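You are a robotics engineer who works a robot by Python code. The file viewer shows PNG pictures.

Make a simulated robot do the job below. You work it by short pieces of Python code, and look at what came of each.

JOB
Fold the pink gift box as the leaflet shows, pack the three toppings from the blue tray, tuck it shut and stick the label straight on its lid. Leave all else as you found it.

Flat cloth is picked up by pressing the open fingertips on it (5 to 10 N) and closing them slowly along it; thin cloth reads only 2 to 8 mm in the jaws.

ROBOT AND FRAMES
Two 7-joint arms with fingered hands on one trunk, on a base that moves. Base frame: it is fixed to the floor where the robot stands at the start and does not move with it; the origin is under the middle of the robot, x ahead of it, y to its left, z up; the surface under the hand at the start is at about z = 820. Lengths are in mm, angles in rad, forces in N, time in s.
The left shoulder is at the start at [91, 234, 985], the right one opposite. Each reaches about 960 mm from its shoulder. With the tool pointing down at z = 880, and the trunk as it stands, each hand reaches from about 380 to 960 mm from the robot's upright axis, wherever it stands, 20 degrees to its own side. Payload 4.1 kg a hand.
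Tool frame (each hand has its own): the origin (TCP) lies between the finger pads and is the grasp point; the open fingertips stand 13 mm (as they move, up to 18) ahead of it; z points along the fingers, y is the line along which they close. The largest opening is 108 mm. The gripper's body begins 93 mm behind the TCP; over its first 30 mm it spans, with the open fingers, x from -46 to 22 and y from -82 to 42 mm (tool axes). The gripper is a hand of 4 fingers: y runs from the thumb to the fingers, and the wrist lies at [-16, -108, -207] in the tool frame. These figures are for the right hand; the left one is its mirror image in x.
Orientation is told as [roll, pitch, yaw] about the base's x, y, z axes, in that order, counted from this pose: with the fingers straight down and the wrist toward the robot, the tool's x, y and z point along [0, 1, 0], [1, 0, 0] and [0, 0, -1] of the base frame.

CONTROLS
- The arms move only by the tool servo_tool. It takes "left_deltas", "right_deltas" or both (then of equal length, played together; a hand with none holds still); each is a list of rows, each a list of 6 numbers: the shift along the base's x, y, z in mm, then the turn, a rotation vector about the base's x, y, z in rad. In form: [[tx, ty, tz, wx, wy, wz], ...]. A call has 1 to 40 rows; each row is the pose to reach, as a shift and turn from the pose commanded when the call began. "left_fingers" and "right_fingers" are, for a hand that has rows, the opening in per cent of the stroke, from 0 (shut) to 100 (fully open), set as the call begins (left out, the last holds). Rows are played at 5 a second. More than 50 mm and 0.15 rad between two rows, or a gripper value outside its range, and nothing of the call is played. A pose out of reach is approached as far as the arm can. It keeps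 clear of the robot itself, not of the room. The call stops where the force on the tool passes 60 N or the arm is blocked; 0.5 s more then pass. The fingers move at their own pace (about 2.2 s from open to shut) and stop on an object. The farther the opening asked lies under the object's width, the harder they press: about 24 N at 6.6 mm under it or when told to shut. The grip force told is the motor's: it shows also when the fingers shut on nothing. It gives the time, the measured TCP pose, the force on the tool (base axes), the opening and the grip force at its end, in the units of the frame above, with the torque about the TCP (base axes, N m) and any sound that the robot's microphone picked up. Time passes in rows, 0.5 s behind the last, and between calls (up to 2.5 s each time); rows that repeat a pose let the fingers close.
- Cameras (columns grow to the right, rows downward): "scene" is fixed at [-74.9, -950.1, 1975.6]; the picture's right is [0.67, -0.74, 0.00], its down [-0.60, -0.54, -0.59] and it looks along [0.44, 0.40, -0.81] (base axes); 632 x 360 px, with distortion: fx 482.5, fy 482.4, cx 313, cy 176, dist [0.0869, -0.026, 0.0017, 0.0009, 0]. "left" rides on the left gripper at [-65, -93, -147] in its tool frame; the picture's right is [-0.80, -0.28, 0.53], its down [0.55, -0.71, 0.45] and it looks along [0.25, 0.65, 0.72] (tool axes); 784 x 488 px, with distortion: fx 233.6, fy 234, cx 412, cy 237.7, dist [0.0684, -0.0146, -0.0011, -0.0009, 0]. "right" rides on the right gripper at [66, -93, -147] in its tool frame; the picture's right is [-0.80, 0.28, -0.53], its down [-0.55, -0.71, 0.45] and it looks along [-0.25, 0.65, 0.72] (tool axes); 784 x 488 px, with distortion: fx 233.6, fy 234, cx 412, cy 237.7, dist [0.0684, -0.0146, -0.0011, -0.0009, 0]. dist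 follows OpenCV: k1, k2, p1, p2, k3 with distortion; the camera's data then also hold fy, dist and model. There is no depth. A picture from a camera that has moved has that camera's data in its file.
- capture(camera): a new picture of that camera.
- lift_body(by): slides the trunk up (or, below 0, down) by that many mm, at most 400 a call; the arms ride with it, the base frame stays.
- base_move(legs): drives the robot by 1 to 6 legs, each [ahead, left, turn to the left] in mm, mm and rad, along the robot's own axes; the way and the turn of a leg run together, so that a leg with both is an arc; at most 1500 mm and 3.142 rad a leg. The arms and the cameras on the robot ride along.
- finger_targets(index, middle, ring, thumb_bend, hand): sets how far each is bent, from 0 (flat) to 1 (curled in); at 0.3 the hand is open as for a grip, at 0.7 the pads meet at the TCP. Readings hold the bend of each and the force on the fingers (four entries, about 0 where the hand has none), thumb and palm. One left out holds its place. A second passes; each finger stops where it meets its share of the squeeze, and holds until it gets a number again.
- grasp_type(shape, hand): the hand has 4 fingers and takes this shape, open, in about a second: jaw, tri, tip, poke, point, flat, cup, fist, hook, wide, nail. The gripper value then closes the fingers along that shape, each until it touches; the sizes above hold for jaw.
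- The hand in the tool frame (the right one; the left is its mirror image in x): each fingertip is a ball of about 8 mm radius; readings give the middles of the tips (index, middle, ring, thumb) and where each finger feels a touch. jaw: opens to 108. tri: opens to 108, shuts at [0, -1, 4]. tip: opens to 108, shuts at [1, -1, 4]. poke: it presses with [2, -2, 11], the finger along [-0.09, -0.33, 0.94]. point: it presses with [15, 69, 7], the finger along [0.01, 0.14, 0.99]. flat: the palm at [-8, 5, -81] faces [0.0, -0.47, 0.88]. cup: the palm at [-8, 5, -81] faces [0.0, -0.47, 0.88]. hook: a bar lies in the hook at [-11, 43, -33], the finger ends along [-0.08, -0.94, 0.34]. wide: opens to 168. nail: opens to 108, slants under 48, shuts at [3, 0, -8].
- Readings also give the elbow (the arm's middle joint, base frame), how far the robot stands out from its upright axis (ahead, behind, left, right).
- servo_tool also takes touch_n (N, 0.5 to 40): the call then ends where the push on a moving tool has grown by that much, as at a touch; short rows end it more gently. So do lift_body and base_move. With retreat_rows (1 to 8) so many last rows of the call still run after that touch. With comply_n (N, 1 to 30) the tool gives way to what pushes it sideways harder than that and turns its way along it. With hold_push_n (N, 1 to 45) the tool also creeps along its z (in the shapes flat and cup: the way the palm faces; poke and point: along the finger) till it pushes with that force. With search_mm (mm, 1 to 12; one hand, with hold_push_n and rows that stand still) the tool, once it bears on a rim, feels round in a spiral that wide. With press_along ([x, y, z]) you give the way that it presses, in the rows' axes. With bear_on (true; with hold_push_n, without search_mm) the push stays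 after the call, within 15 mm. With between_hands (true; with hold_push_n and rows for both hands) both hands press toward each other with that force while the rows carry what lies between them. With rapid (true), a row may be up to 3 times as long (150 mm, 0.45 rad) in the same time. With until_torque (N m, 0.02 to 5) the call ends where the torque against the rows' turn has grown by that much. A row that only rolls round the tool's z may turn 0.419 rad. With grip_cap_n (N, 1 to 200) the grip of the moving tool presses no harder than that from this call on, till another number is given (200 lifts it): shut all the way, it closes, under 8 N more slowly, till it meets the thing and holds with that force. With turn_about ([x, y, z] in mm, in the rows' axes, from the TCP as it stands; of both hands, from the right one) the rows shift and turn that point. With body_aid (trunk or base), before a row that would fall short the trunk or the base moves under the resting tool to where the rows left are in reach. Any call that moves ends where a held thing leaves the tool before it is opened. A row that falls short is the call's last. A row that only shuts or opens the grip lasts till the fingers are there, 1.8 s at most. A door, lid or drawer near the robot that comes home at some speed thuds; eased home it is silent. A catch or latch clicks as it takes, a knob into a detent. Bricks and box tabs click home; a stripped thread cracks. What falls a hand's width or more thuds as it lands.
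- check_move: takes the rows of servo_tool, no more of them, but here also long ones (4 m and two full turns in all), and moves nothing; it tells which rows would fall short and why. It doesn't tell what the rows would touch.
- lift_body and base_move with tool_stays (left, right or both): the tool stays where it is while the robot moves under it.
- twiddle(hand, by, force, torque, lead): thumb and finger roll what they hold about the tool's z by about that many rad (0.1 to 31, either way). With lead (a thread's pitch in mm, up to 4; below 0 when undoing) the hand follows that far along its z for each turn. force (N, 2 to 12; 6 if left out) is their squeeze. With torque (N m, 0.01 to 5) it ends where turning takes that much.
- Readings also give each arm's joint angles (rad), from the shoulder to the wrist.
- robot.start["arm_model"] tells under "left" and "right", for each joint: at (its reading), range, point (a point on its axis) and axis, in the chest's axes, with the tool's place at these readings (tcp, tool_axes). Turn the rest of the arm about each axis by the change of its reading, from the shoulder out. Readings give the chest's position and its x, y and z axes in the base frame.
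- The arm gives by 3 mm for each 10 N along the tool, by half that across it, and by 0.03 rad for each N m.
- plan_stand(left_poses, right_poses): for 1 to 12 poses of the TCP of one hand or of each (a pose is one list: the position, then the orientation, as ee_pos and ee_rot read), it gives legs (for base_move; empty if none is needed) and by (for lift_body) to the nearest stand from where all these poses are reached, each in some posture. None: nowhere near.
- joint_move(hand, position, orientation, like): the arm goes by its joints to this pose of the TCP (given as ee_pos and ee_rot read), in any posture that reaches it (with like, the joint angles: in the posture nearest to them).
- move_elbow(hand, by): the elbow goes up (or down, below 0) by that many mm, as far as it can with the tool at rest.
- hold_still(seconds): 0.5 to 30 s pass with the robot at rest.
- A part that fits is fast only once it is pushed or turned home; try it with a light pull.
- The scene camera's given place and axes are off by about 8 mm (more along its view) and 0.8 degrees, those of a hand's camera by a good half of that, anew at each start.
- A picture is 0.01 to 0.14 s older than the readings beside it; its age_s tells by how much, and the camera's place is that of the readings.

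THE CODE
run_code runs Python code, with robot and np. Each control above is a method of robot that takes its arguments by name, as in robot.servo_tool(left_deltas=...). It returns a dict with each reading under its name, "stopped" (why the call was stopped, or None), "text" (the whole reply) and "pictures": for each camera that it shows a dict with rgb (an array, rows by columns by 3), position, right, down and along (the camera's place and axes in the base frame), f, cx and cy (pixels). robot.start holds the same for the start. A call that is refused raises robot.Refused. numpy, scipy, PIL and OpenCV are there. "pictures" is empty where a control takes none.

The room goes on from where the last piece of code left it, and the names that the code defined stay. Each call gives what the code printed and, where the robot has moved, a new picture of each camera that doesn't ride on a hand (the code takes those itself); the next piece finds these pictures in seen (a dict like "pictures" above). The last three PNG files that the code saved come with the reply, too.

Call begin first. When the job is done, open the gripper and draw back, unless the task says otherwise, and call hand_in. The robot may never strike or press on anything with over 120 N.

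Request:
begin()

```text
The code runs in /workdir/runs/start0.
clock: 0.0
left_ee_pos: [593.2, 126.3, 987.8]
left_ee_rot: [0.0, 0.002, -0.001]
left_contact_force: [0.8, -0.1, -0.5]
left_moment: [0.0, 0.0, 0.01]
left_grip_width: 107.7
left_grasp_force: 0.1
left_shape: jaw
left_bend: [0.3, 0.3, 0.3, 0.3]
left_finger forces: [0.0, 0.0, 0.0, 0.0, 0.0, 0.1]
left_fingertips: [[-8.6, 60.7, 4.4], [10.2, 61.6, 4.2], [28.0, 61.4, -0.1], [7.1, -60.4, 1.1]]
left_joint angles: [1.365, 0.826, -0.627, 2.157, 1.175, -2.016, 1.333]
left_elbow: [431.8, 417.6, 993.2]
right_ee_pos: [489.3, -368.6, 1028.9]
right_ee_rot: [0.002, 0.002, 0.0]
right_contact_force: [-0.4, -0.1, -0.2]
right_moment: [-0.01, -0.01, 0.01]
right_grip_width: 107.8
right_grasp_force: 0.1
right_shape: jaw
right_bend: [0.3, 0.3, 0.3, 0.3]
right_finger forces: [0.0, 0.0, 0.1, 0.1, 0.0, 0.0]
right_fingertips: [[9.5, 60.1, 3.3], [-10.3, 62.5, 3.6], [-28.6, 61.6, 0.5], [-6.1, -61.2, 1.4]]
right_joint angles: [0.899, 1.386, 0.038, 2.293, 1.566, -1.925, 0.983]
right_elbow: [245.7, -587.1, 998.3]
trunk travel left (down, up): [-475.0, 465.0]
robot x, y, heading: [-0.5, -2.3, 0.0]
stands out: [675.0, 289.0, 494.0, 668.0]
chest position: [3.0, -0.8, 967.6]
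chest axes: [[1.0, 0.0, -0.0037], [0.0, 1.0, 0.001], [0.0037, -0.001, 1.0]]
at 0 s; pictures: scene
```

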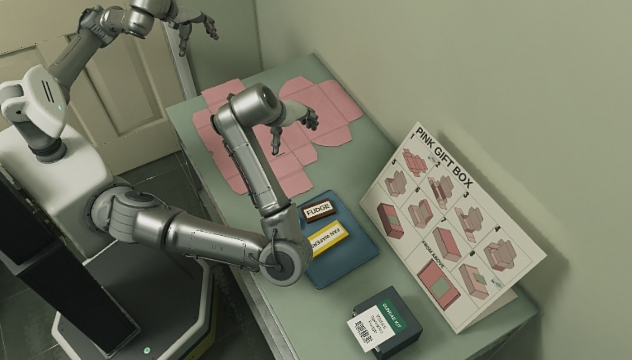

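```python
from PIL import Image
import cv2
print(robot.start.keys())
print(robot.start['arm_model'])
def cap(cam,name=None,scale=1):
    r=robot.capture(camera=cam)
    p=r['pictures'][cam]
    im=Image.fromarray(p['rgb'])
    if scale!=1: im=im.resize((int(im.width*scale),int(im.height*scale)),Image.LANCZOS)
    im.save(name or cam+'.png')
    return p
ps=cap('scene',scale=2.5); pl=cap('left',scale=2); pr=cap('right',scale=2)
print({k:v for k,v in pl.items() if k!='rgb'})
```

```text
dict_keys(['stopped', 'text', 'clock', 'left_ee_pos', 'left_ee_rot', 'left_contact_force', 'left_moment', 'left_grip_width', 'left_grasp_force', 'left_shape', 'left_bend', 'left_finger forces', 'left_fingertips', 'left_joint angles', 'left_elbow', 'right_ee_pos', 'right_ee_rot', 'right_contact_force', 'right_moment', 'right_grip_width', 'right_grasp_force', 'right_shape', 'right_bend', 'right_finger forces', 'right_fingertips', 'right_joint angles', 'right_elbow', 'trunk travel left (down, up)', 'robot x, y, heading', 'stands out', 'chest position', 'chest axes', 'pictures', 'arm_model'])
{'left': {'at': [1.3652, 0.82572, -0.6257, 2.15688, 1.17496, -2.01498, 1.33413], 'range': [[-1.15192, 2.96706], [-0.40143, 2.56563], [-2.56563, 2.56563], [0.03491, 2.51327], [-2.86234, 2.86234], [-2.00713, 2.00713], [-3.00197, 3.00197]], 'point': [[66.4, 166.6, 0.4], [87.6, 235.1, 16.9], [184.9, 296.2, 14.9], [426.1, 416.5, 27.6], [446.4, 325.6, 86.5], [476.0, 144.0, 230.7], [509.4, 144.0, 187.0]], 'axis': [[0.0011, -0.9556, -0.2946], [0.2006, -0.2884, 0.9363], [-0.8468, -0.5316, 0.0178], [0.2817, -0.4766, -0.8327], [0.0925, 0.8773, -0.4709], [-0.7725, -0.2351, -0.5898], [-0.607, 0.0007, 0.7947]], 'slides': [False, False, False, False, False, False, False], 'tcp': [585.6, 127.6, 24.4], 'tool_axes': [[0.0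, 1.0, -0.0009], [1.0, 0.0, 0.0065], [0.0065, -0.0009, -1.0]]}, 'right': {'at': [0.89937, 1.38649, 0.03857, 2.29266, 1.56591, -1.92457, 0.98297], 'range': [[-1.15192, 2.96706], [-0.40143, 2.56563], [-2.56563, 2.56563], [0.03491, 2.51327], [-2.86234, 2.86234], [-2.00713, 2.00713], [-3.00197, 3.00197]], 'point': [[66.4, -164.7, 0.7], [83.4, -235.9, 8.7], [125.3, -342.8, 7.2], [241.7, -585.4, 28.2], [284.1, -520.3, 106.4], [372.9, -381.0, 271.8], [406.3, -381.1, 228.1]], 'axis': [[-0.0011, -0.955, 0.2965], [-0.6193, -0.2321, -0.7501], [0.3646, -0.9311, -0.0129], [-0.7187, -0.2902, 0.6318], [0.2035, 0.7812, 0.5902], [0.6613, -0.5542, 0.5055], [0.6068, -0.0009, -0.7949]], 'slides': [False, False, False, False, False, False, False], 'tcp': [482.4, -365.1, 65.5], 'tool_axes': [[0.0001, 1.0, -0.0011], [1.0, -0.0001, 0.0062], [0.0062, -0.0011, -1.0]]}}
{'position': array([ 501.3,   60.9, 1134.9]), 'right': array([-0.2825, -0.7975, -0.5331]), 'down': array([-0.7063,  0.549 , -0.4469]), 'along': array([ 0.649 ,  0.2503, -0.7184]), 'f': 233.6, 'cx': 412.0, 'cy': 237.7, 'fy': 234.0, 'dist': array([ 0.0684, -0.0146, -0.0011, -0.0009,  0.    ]), 'model': 'radial', 'age_s': 0.03}
at 0 s; pictures: scene.png, left.png, right.png
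```

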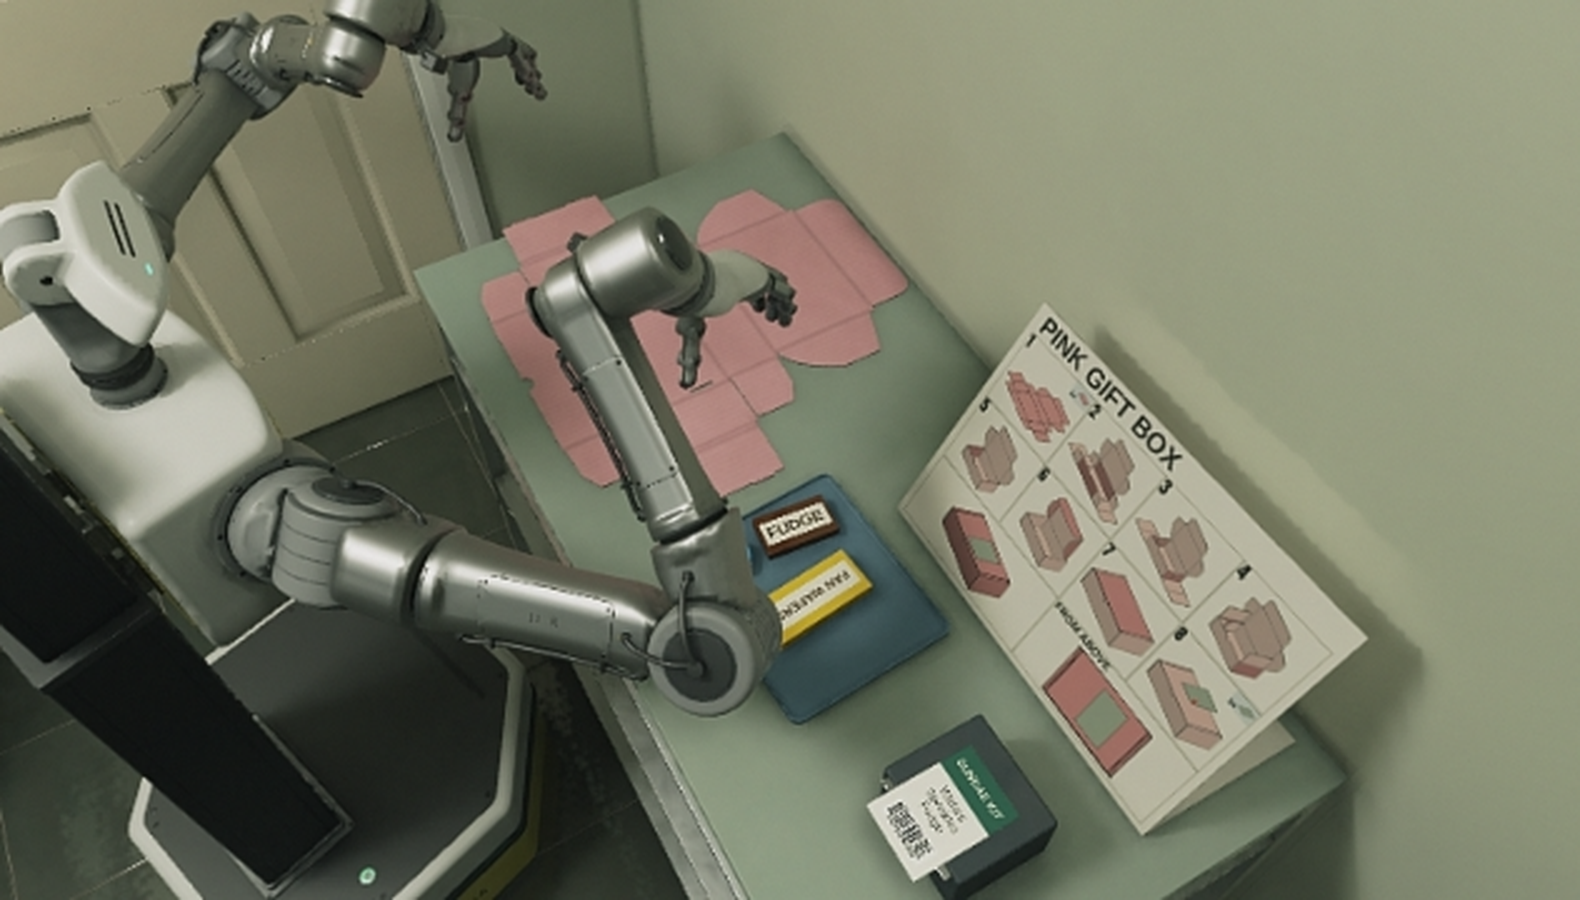

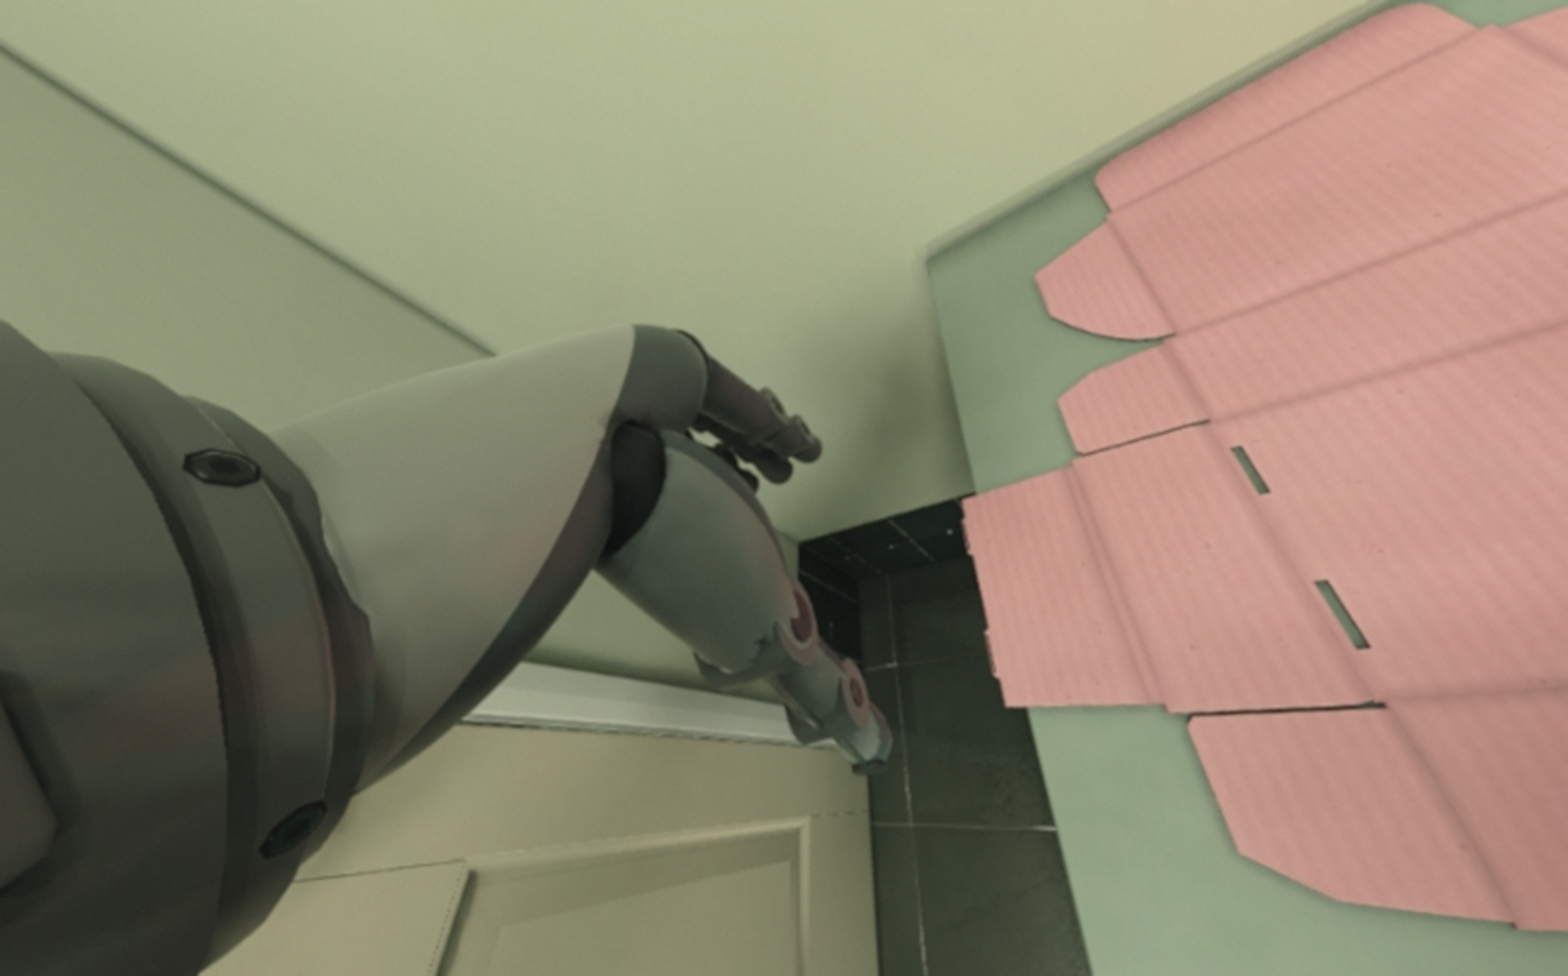

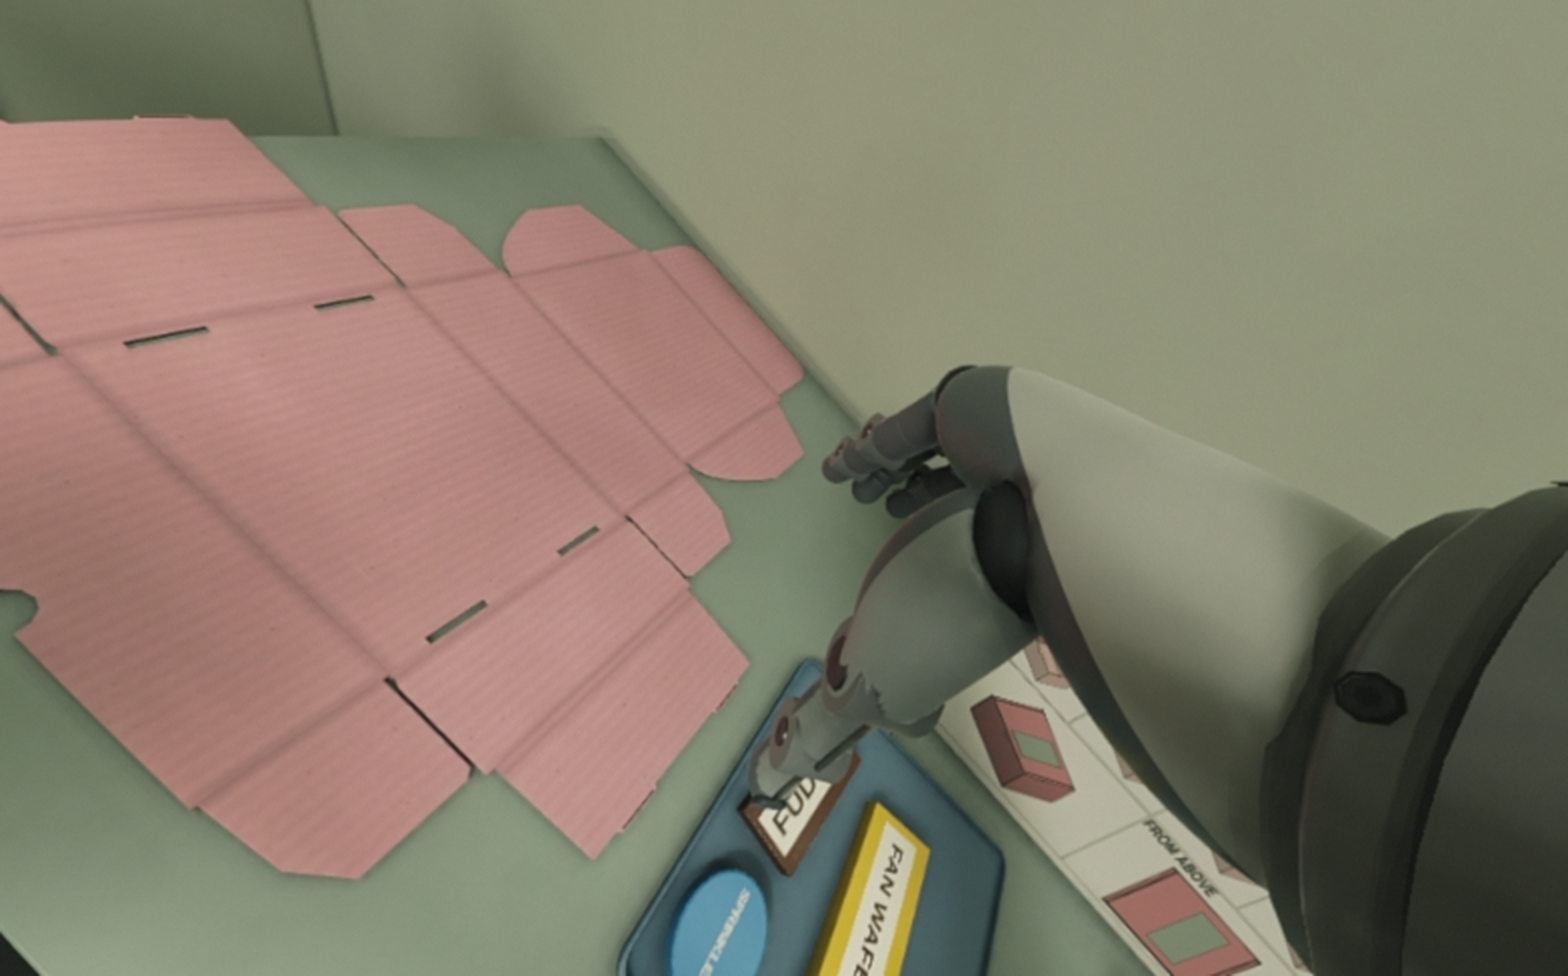

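```python
from scipy.spatial.transform import Rotation as Rot
np.set_printoptions(precision=2,suppress=True,linewidth=160)
def KM(p): return np.array([[p['f'],0,p['cx']],[0,p.get('fy',p['f']),p['cy']],[0,0,1.]])
def RC(p): return np.array([p['right'],p['down'],p['along']],float)
def proj(p,P):
    P=np.asarray(P,float); sh=P.shape[:-1]
    c=(P.reshape(-1,3)-p['position'])@RC(p).T
    z=np.maximum(c[:,2],1e-3)
    x=c[:,0]/z;y=c[:,1]/z
    k1,k2,p1,p2,k3=p['dist'];r2=x*x+y*y
    d=1+k1*r2+k2*r2*r2
    xd=x*d+2*p1*x*y+p2*(r2+2*x*x); yd=y*d+p1*(r2+2*y*y)+2*p2*x*y
    u=p['f']*xd+p['cx'];v=p['fy']*yd+p['cy']
    bad=(c[:,2]<=1)|(r2>4.6)
    u[bad]=-1e4;v[bad]=-1e4
    return np.stack([u,v],-1).reshape(*sh,2)
def ray(p,u,v):
    n=cv2.undistortPointsIter(np.array([[[u,v]]],float),KM(p),np.array(p['dist'],float),None,None,(cv2.TERM_CRITERIA_COUNT|cv2.TERM_CRITERIA_EPS,100,1e-9))[0,0]
    d=RC(p).T@np.array([n[0],n[1],1]);return d/np.linalg.norm(d)
def onz(p,u,v,z=820):
    d=ray(p,u,v);return p['position']+d*(z-p['position'][2])/d[2]
def tri(obs):
    A=np.zeros((3,3));b=np.zeros(3)
    for p,u,v in obs:
        d=ray(p,u,v);M=np.eye(3)-np.outer(d,d);A+=M;b+=M@p['position']
    X=np.linalg.solve(A,b)
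    return X,[np.linalg.norm(np.cross(X-p['position'],ray(p,u,v))) for p,u,v in obs]
def top(p,z=820,xr=(330,900),yr=(-560,140),s=2,name=None,grid=50):
    xs=np.arange(xr[1],xr[0],-1/s);ys=np.arange(yr[1],yr[0],-1/s)
    X,Y=np.meshgrid(xs,ys,indexing='ij')
    uv=proj(p,np.stack([X,Y,np.full_like(X,z)],-1)).astype(np.float32)
    im=cv2.remap(p['rgb'],uv[...,0],uv[...,1],cv2.INTER_CUBIC)
    if grid:
        ov=im.copy()
        for x in range(int(np.ceil(xr[0]/grid)*grid),xr[1],grid):
            r=int((xr[1]-x)*s);cv2.line(ov,(0,r),(im.shape[1],r),(0,0,255),1);cv2.putText(im,str(x),(2,r-2),0,0.5,(255,255,0),1);cv2.putText(ov,str(x),(2,r-2),0,0.5,(255,255,0),1)
        for y in range(int(np.ceil(yr[0]/grid)*grid),yr[1],grid):
            c=int((yr[1]-y)*s);cv2.line(ov,(c,0),(c,im.shape[0]),(0,0,255),1);cv2.putText(im,str(y),(c+2,14),0,0.5,(255,255,0),1);cv2.putText(ov,str(y),(c+2,14),0,0.5,(255,255,0),1)
        im=cv2.addWeighted(im,0.7,ov,0.3,0)
    if name: Image.fromarray(im).save(name)
    return im
top(ps,name='t0.png',yr=(-900,140),s=1.5);top(pl,name='t1.png');top(pr,name='t2.png')
```

```text
at 0 s; pictures: t0.png, t1.png, t2.png
```

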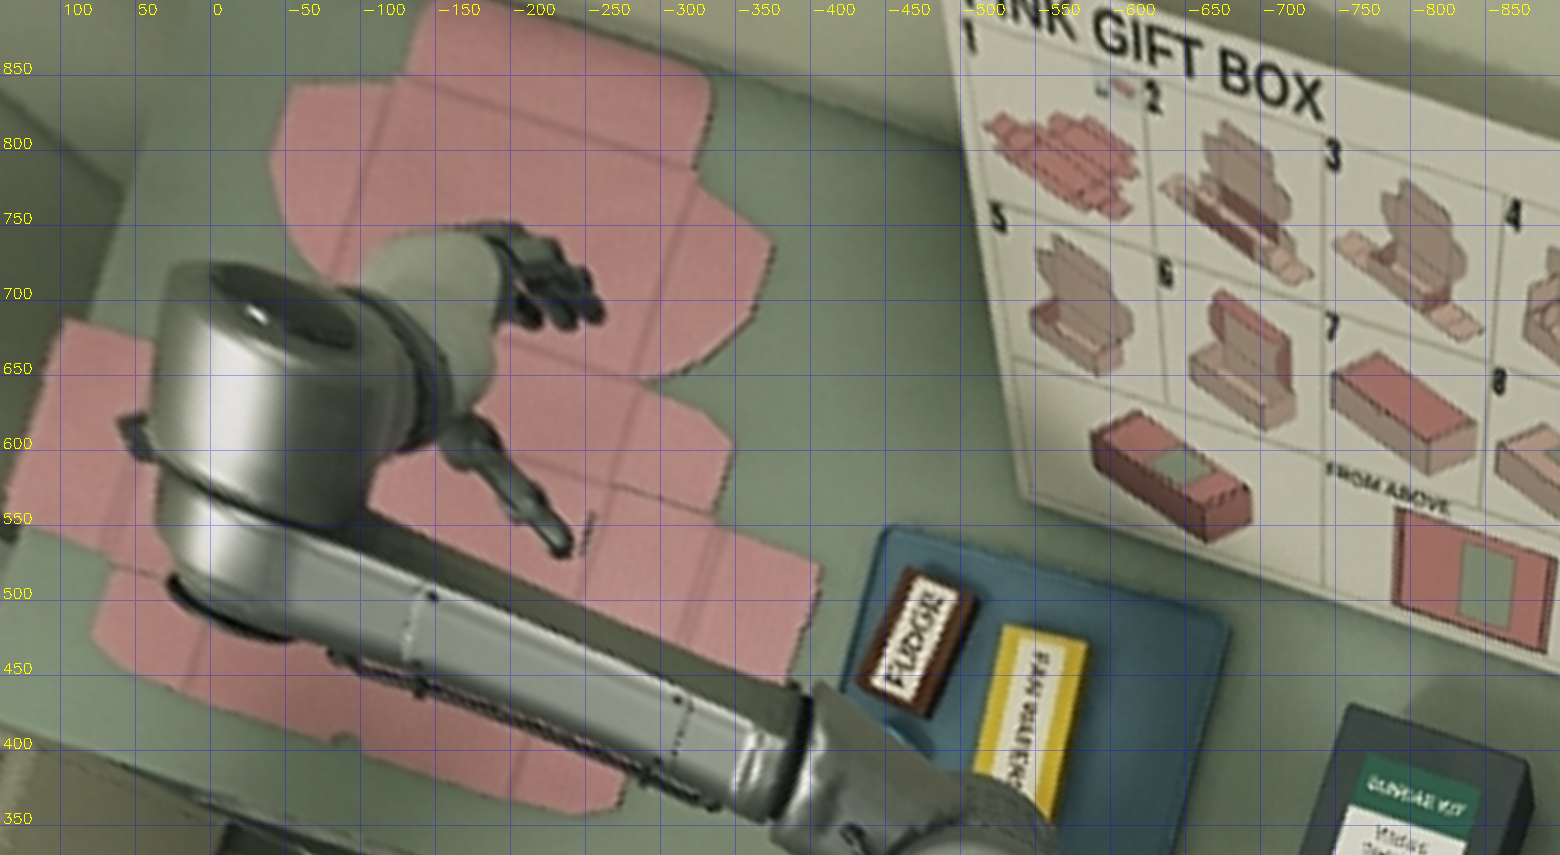

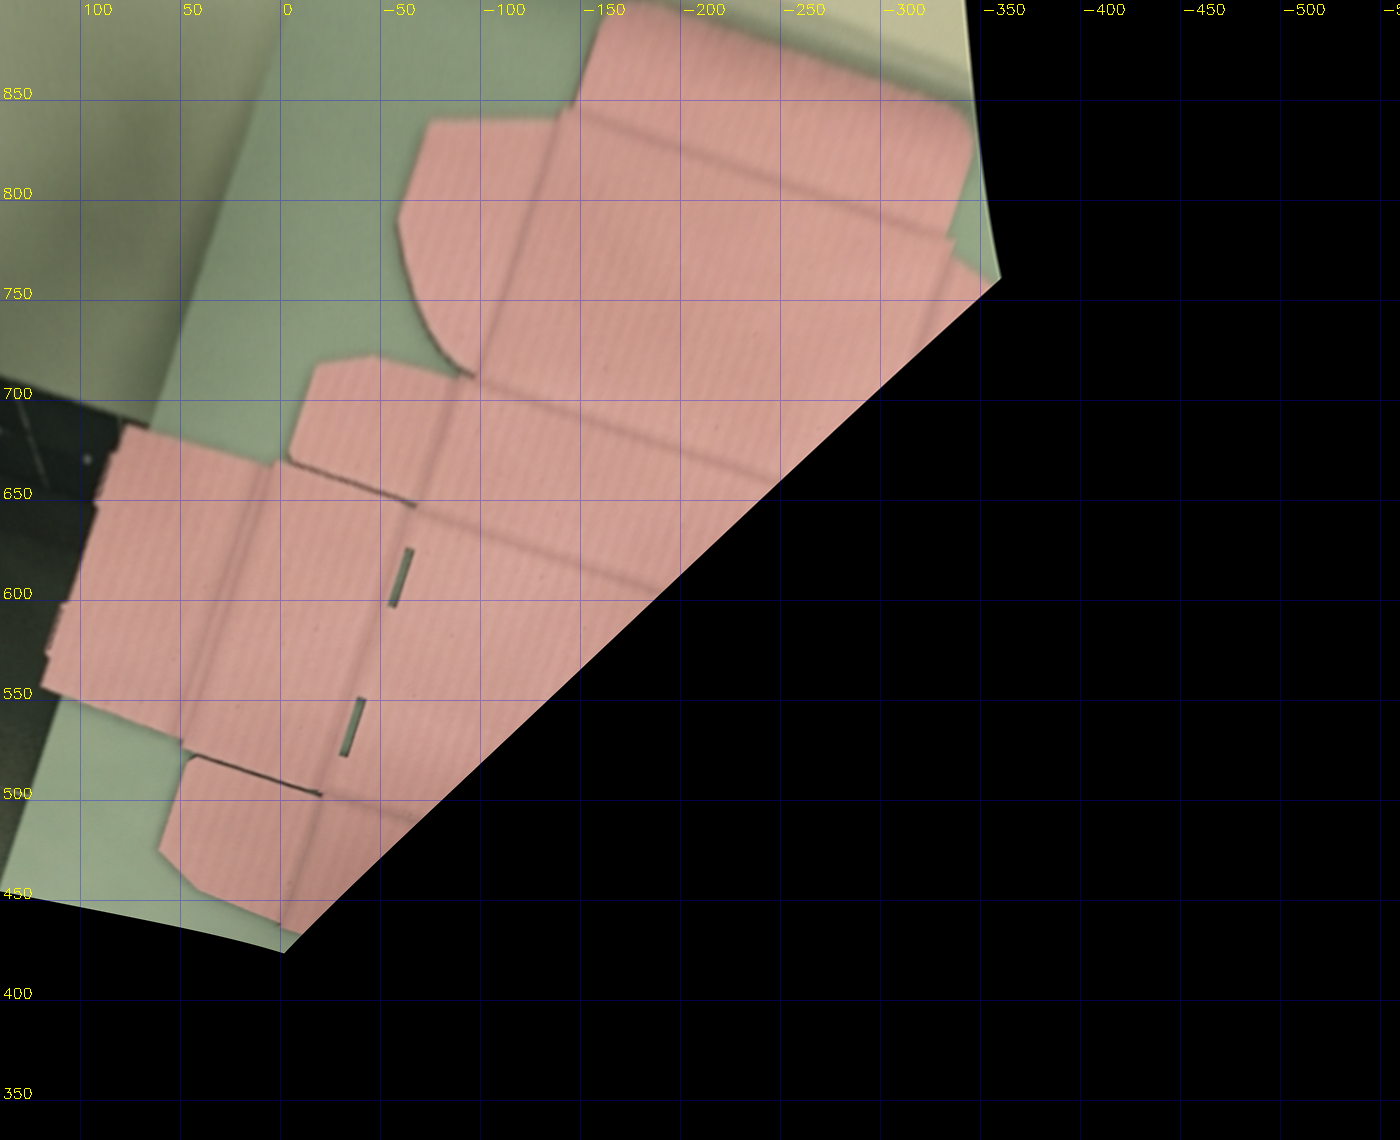

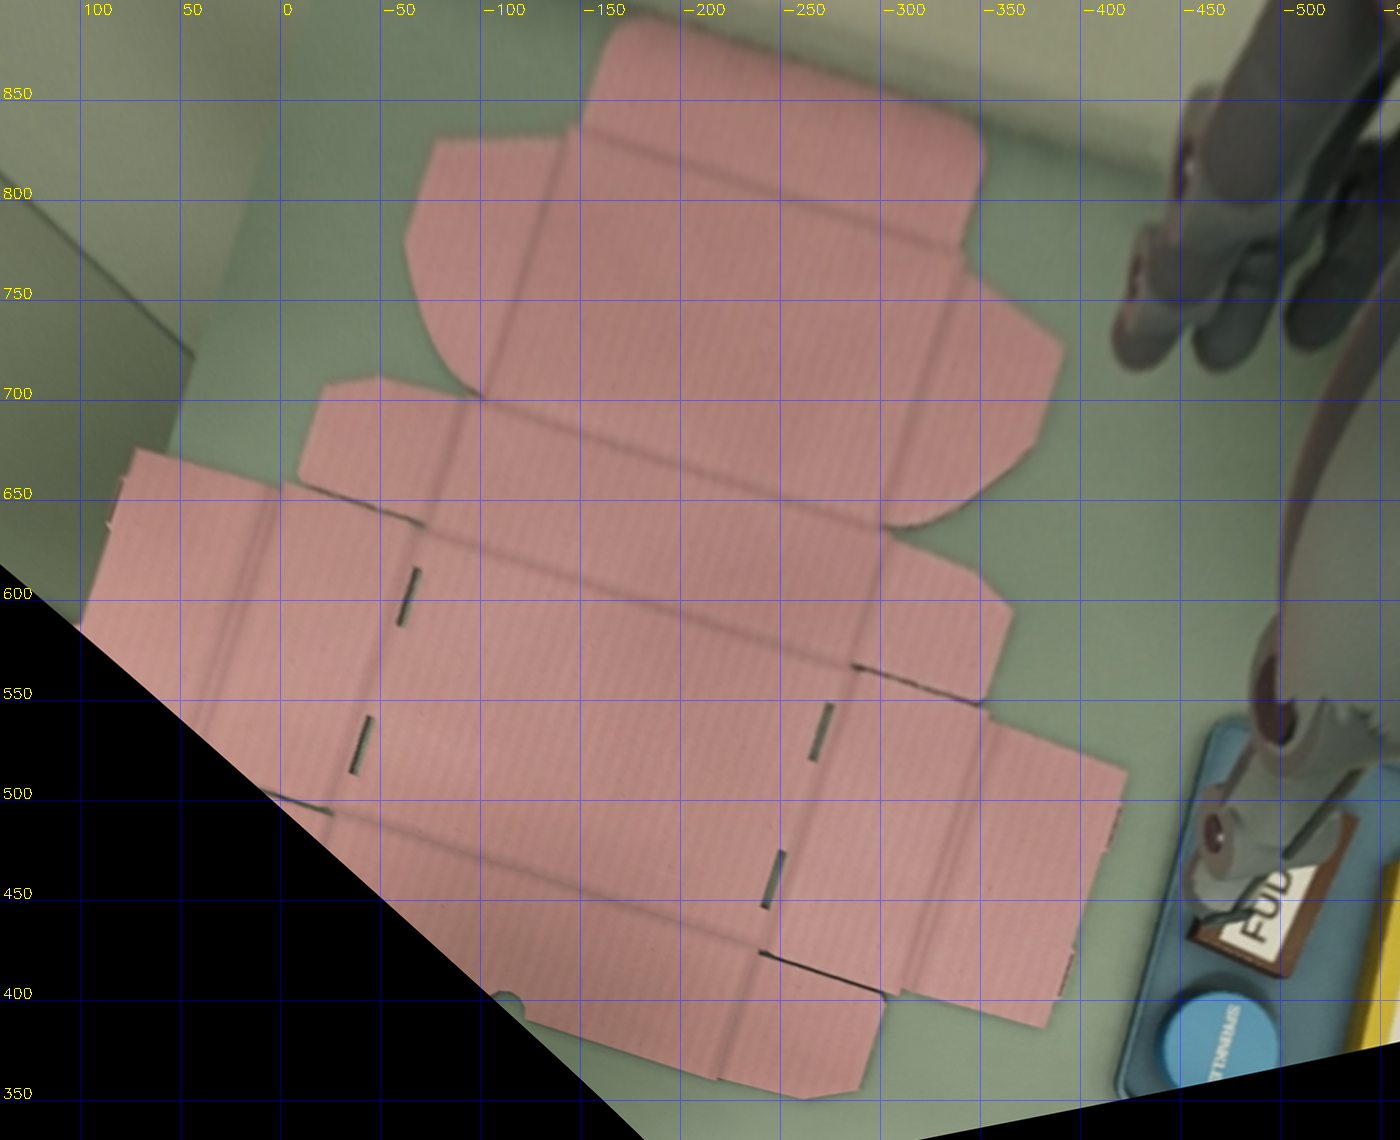

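```python
R0=np.array([[0,1,0],[1,0,0],[0,0,-1.]]).T
def RM(rpy): return Rot.from_euler('xyz',rpy).as_matrix()@R0
def RPY(R): return Rot.from_matrix(R@R0.T).as_euler('xyz')
S={'r':robot.start}
def upd(r):
    S['r']=r; return r
def pose(h):
    r=S['r'];return np.array(r[h+'_ee_pos'],float),RM(r[h+'_ee_rot'])
def brief(r=None,hs=('left','right')):
    r=r or S['r']
    print('t',r['clock'],'stopped:',r['stopped'])
    for h in hs:
        print(' ',h,np.array(r[h+'_ee_pos']),np.round(r[h+'_ee_rot'],3).tolist(),'F',r[h+'_contact_force'],'w',r[h+'_grip_width'],'gf',r[h+'_grasp_force'],'ff',r[h+'_finger forces'])
    for l in r['text'].split('\n'):
        if any(k in l.lower() for k in ['sound','heard','click','thud','short','crack']): print('  >>',l)
def rows_to(p0,Ra,wps,step=40,astep=0.12):
    rows=[];pp,RR=p0,Ra
    for p,R in wps:
        p=np.array(p,float); R=RR if R is None else R
        rv=Rot.from_matrix(R@RR.T).as_rotvec()
        n=max(1,int(np.ceil(max(np.linalg.norm(p-pp)/step,np.linalg.norm(rv)/astep))))
        for i in range(1,n+1):
            Ri=Rot.from_rotvec(rv*i/n).as_matrix()@RR
            rows.append(list(pp+(p-pp)*i/n-p0)+list(Rot.from_matrix(Ri@Ra.T).as_rotvec()))
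        pp,RR=p,R
    return [[float(x) for x in r] for r in rows]
def mv(h,p,R=None,step=40,astep=0.12,f=None,quiet=False,**kw):
    p0,Ra=pose(h)
    rows=rows_to(p0,Ra,[(p,R)],step,astep)
    a={h+'_deltas':rows}
    if f is not None:a[h+'_fingers']=f
    r=upd(robot.servo_tool(**a,**kw))
    if not quiet: brief(r,(h,))
    return r
def chk(h,p,R=None):
    p0,Ra=pose(h)
    r=robot.check_move(**{h+'_deltas':rows_to(p0,Ra,[(p,R)])});print(r['text'])
Rt=RM([0,-0.15,-0.85])
chk('right',[430,-640,1090],Rt)
```

```text
every row is in reach
right fingertips at the last pose, as now bent (base frame): [[477.0, -677.0, 1096.0], [463.0, -691.0, 1097.0], [449.0, -702.0, 1101.0], [385.0, -597.0, 1080.0]]
at 0 s; pictures: scene
```

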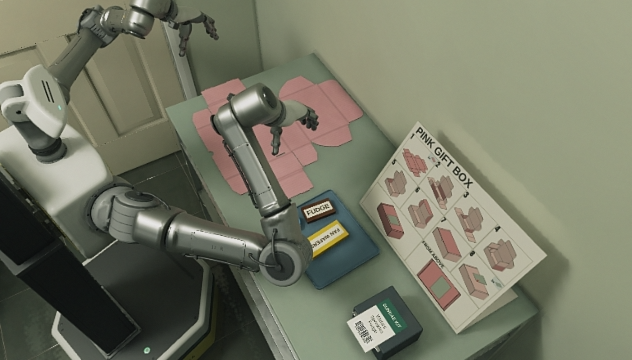

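```python
BL=onz(ps,900/2.5,510/2.5);BR=onz(ps,1143/2.5,833/2.5)
e=(BR-BL)/np.linalg.norm(BR-BL)
def onplane(p,u,v,P,n):
    d=ray(p,u,v);return p['position']+d*np.dot(P-p['position'],n)/np.dot(d,n)
TL=onplane(ps,1045/2.5,303/2.5,BL,e);TR=onplane(ps,1367/2.5,638/2.5,BR,e)
print(BL,BR,TL,TR)
for n,(u,v) in dict(tabNL=(415,272),tabFL=(783,132),tabFR=(1345,775)).items(): print(n,onz(ps,u/2.5,v/2.5))
```

```text
[ 567.64 -546.86  820.  ] [ 439.34 -943.24  820.  ] [ 706.4  -591.77 1085.92] [ 587.48 -991.19 1070.65]
tabNL [429.14 158.34 820.  ]
tabFL [961.47  -9.45 820.  ]
tabFR [  619.74 -1053.87   820.  ]
at 0 s; pictures: none, as the robot has not moved
```

```python
Rt=RM([0,0,-0.85])
chk('right',[400,-740,1040],Rt)
mv('right',[400,-740,1040],Rt)
pa=cap('right',scale=2)
def rect(p,O,ex,ey,w,h,s=3,name=None):
    U,V=np.meshgrid(np.arange(0,w,1/s),np.arange(0,h,1/s))
    P=O+U[...,None]*ex+V[...,None]*ey
    uv=proj(p,P).astype(np.float32)
    im=cv2.remap(p['rgb'],uv[...,0],uv[...,1],cv2.INTER_CUBIC)
    if name: Image.fromarray(im).save(name)
    return im
dn=(BL-TL)/np.linalg.norm(BL-TL)
rect(pa,TL-30*e-30*dn,e,dn,500,360,3,'leaf.png');
```

```text
every row is in reach
right fingertips at the last pose, as now bent (base frame): [[447.0, -777.0, 1037.0], [433.0, -791.0, 1037.0], [419.0, -803.0, 1041.0], [354.0, -696.0, 1039.0]]
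t 3.1 stopped: None
  right [ 399.6 -736.9 1039.1] [-0.004, 0.001, -0.846] F [-0.5, -0.1, -0.4] w 107.8 gf 0.0 ff [0.0, 0.0, 0.0, 0.1, 0.0, 0.1]
at 3 s; pictures: scene, right.png, leaf.png
```

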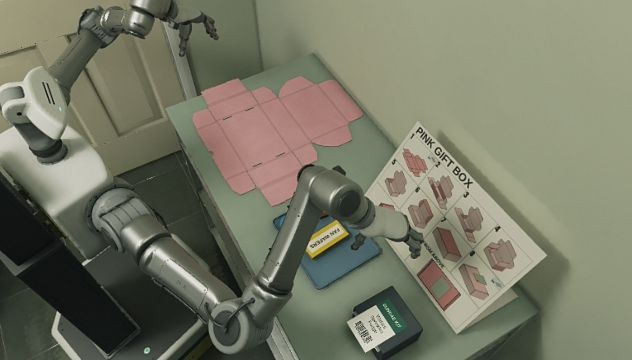

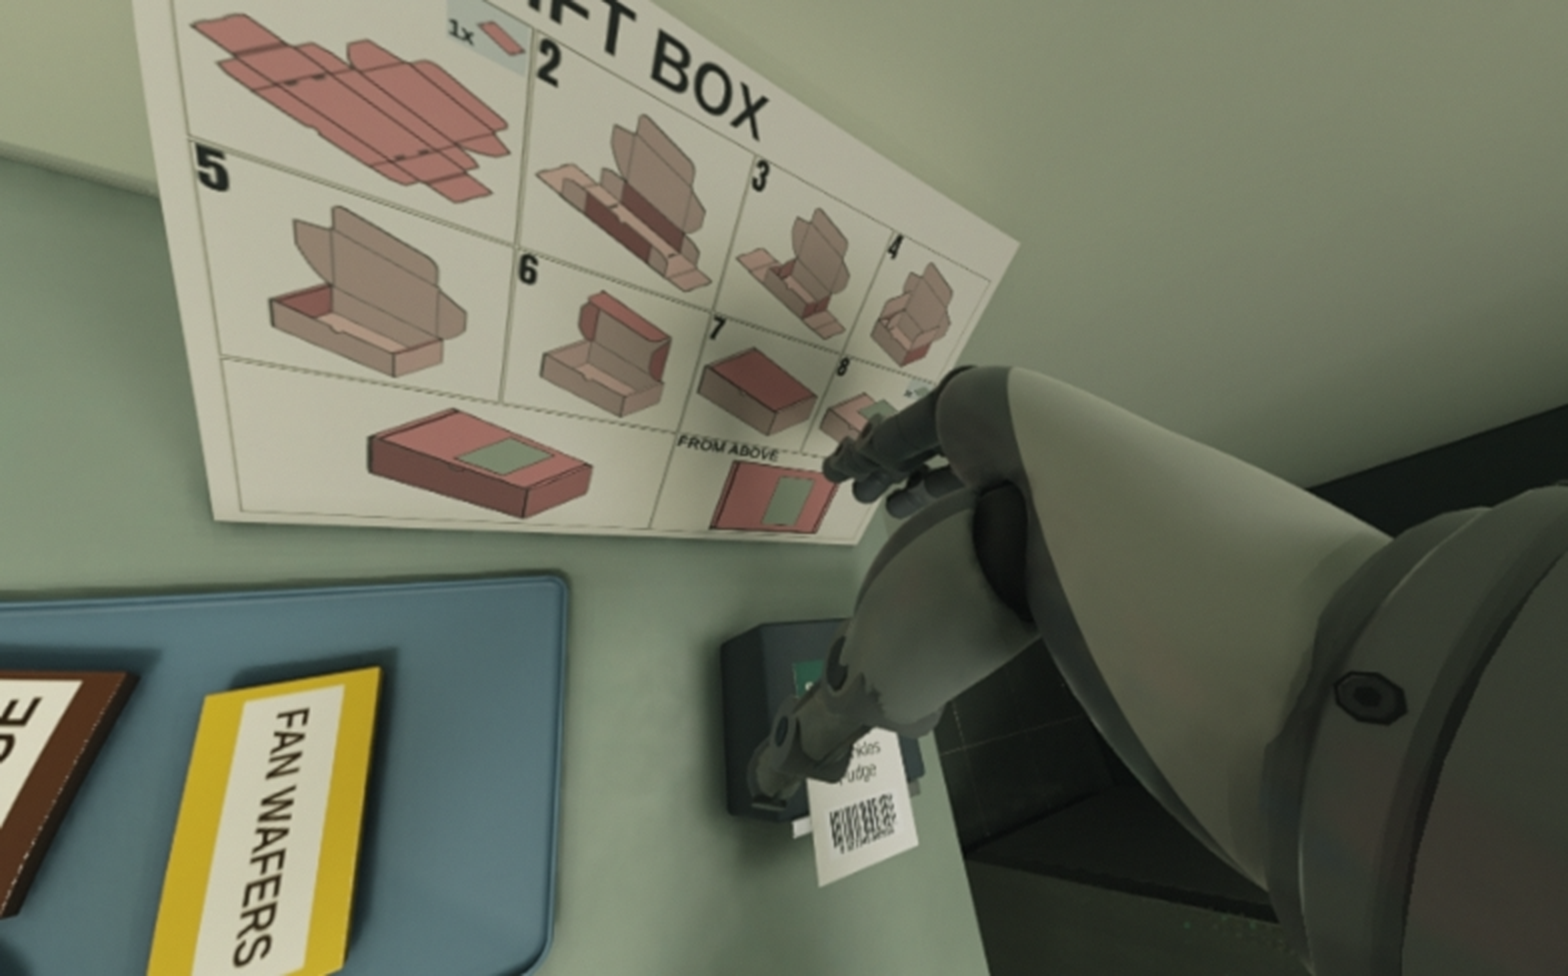

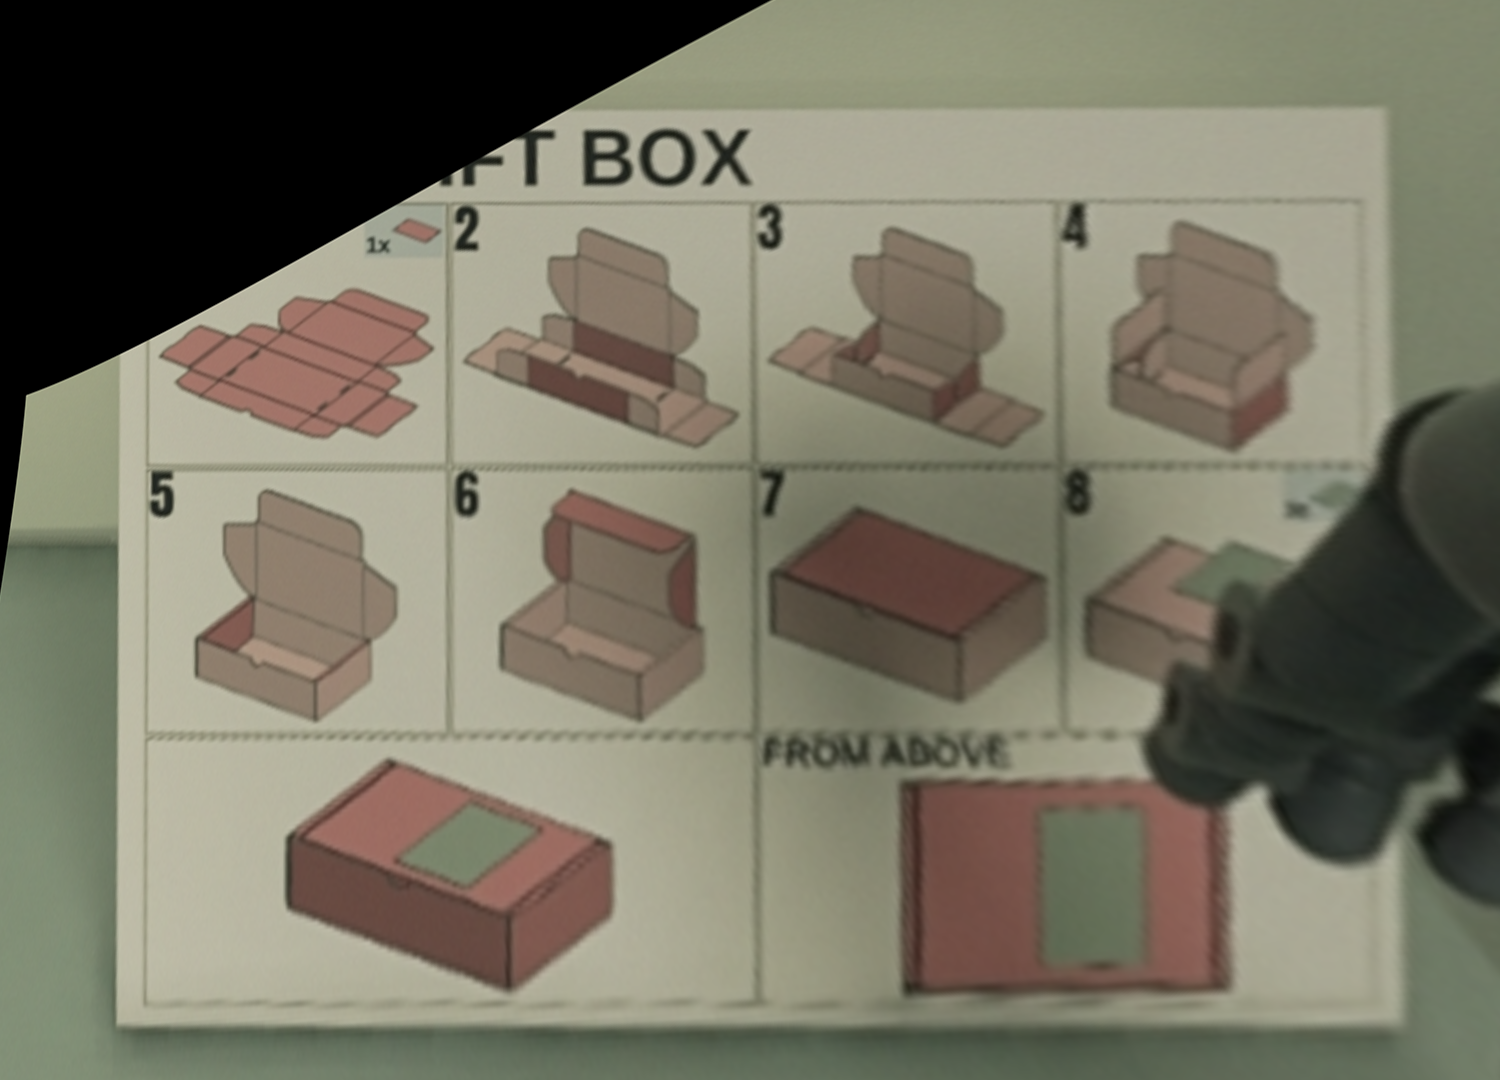

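```python
Rt=RM([0,0,-1.2])
chk('right',[340,-860,1040],Rt)
mv('right',[340,-860,1040],Rt)
pb=cap('right',scale=2)
rect(pb,TL-30*e-30*dn,e,dn,500,360,3,'leaf.png');
ps2=cap('scene',scale=2.5)
```

```text
every row is in reach
right fingertips at the last pose, as now bent (base frame): [[370.0, -914.0, 1038.0], [353.0, -922.0, 1038.0], [336.0, -929.0, 1042.0], [312.0, -806.0, 1040.0]]
t 4.5 stopped: None
  right [ 338.9 -861.5 1041.4] [-0.001, -0.002, -1.204] F [-0.6, 0.8, -0.1] w 107.8 gf 0.0 ff [0.1, 0.1, 0.1, 0.1, 0.1, 0.0]
at 4 s; pictures: scene, right.png, leaf.png, scene.png
```

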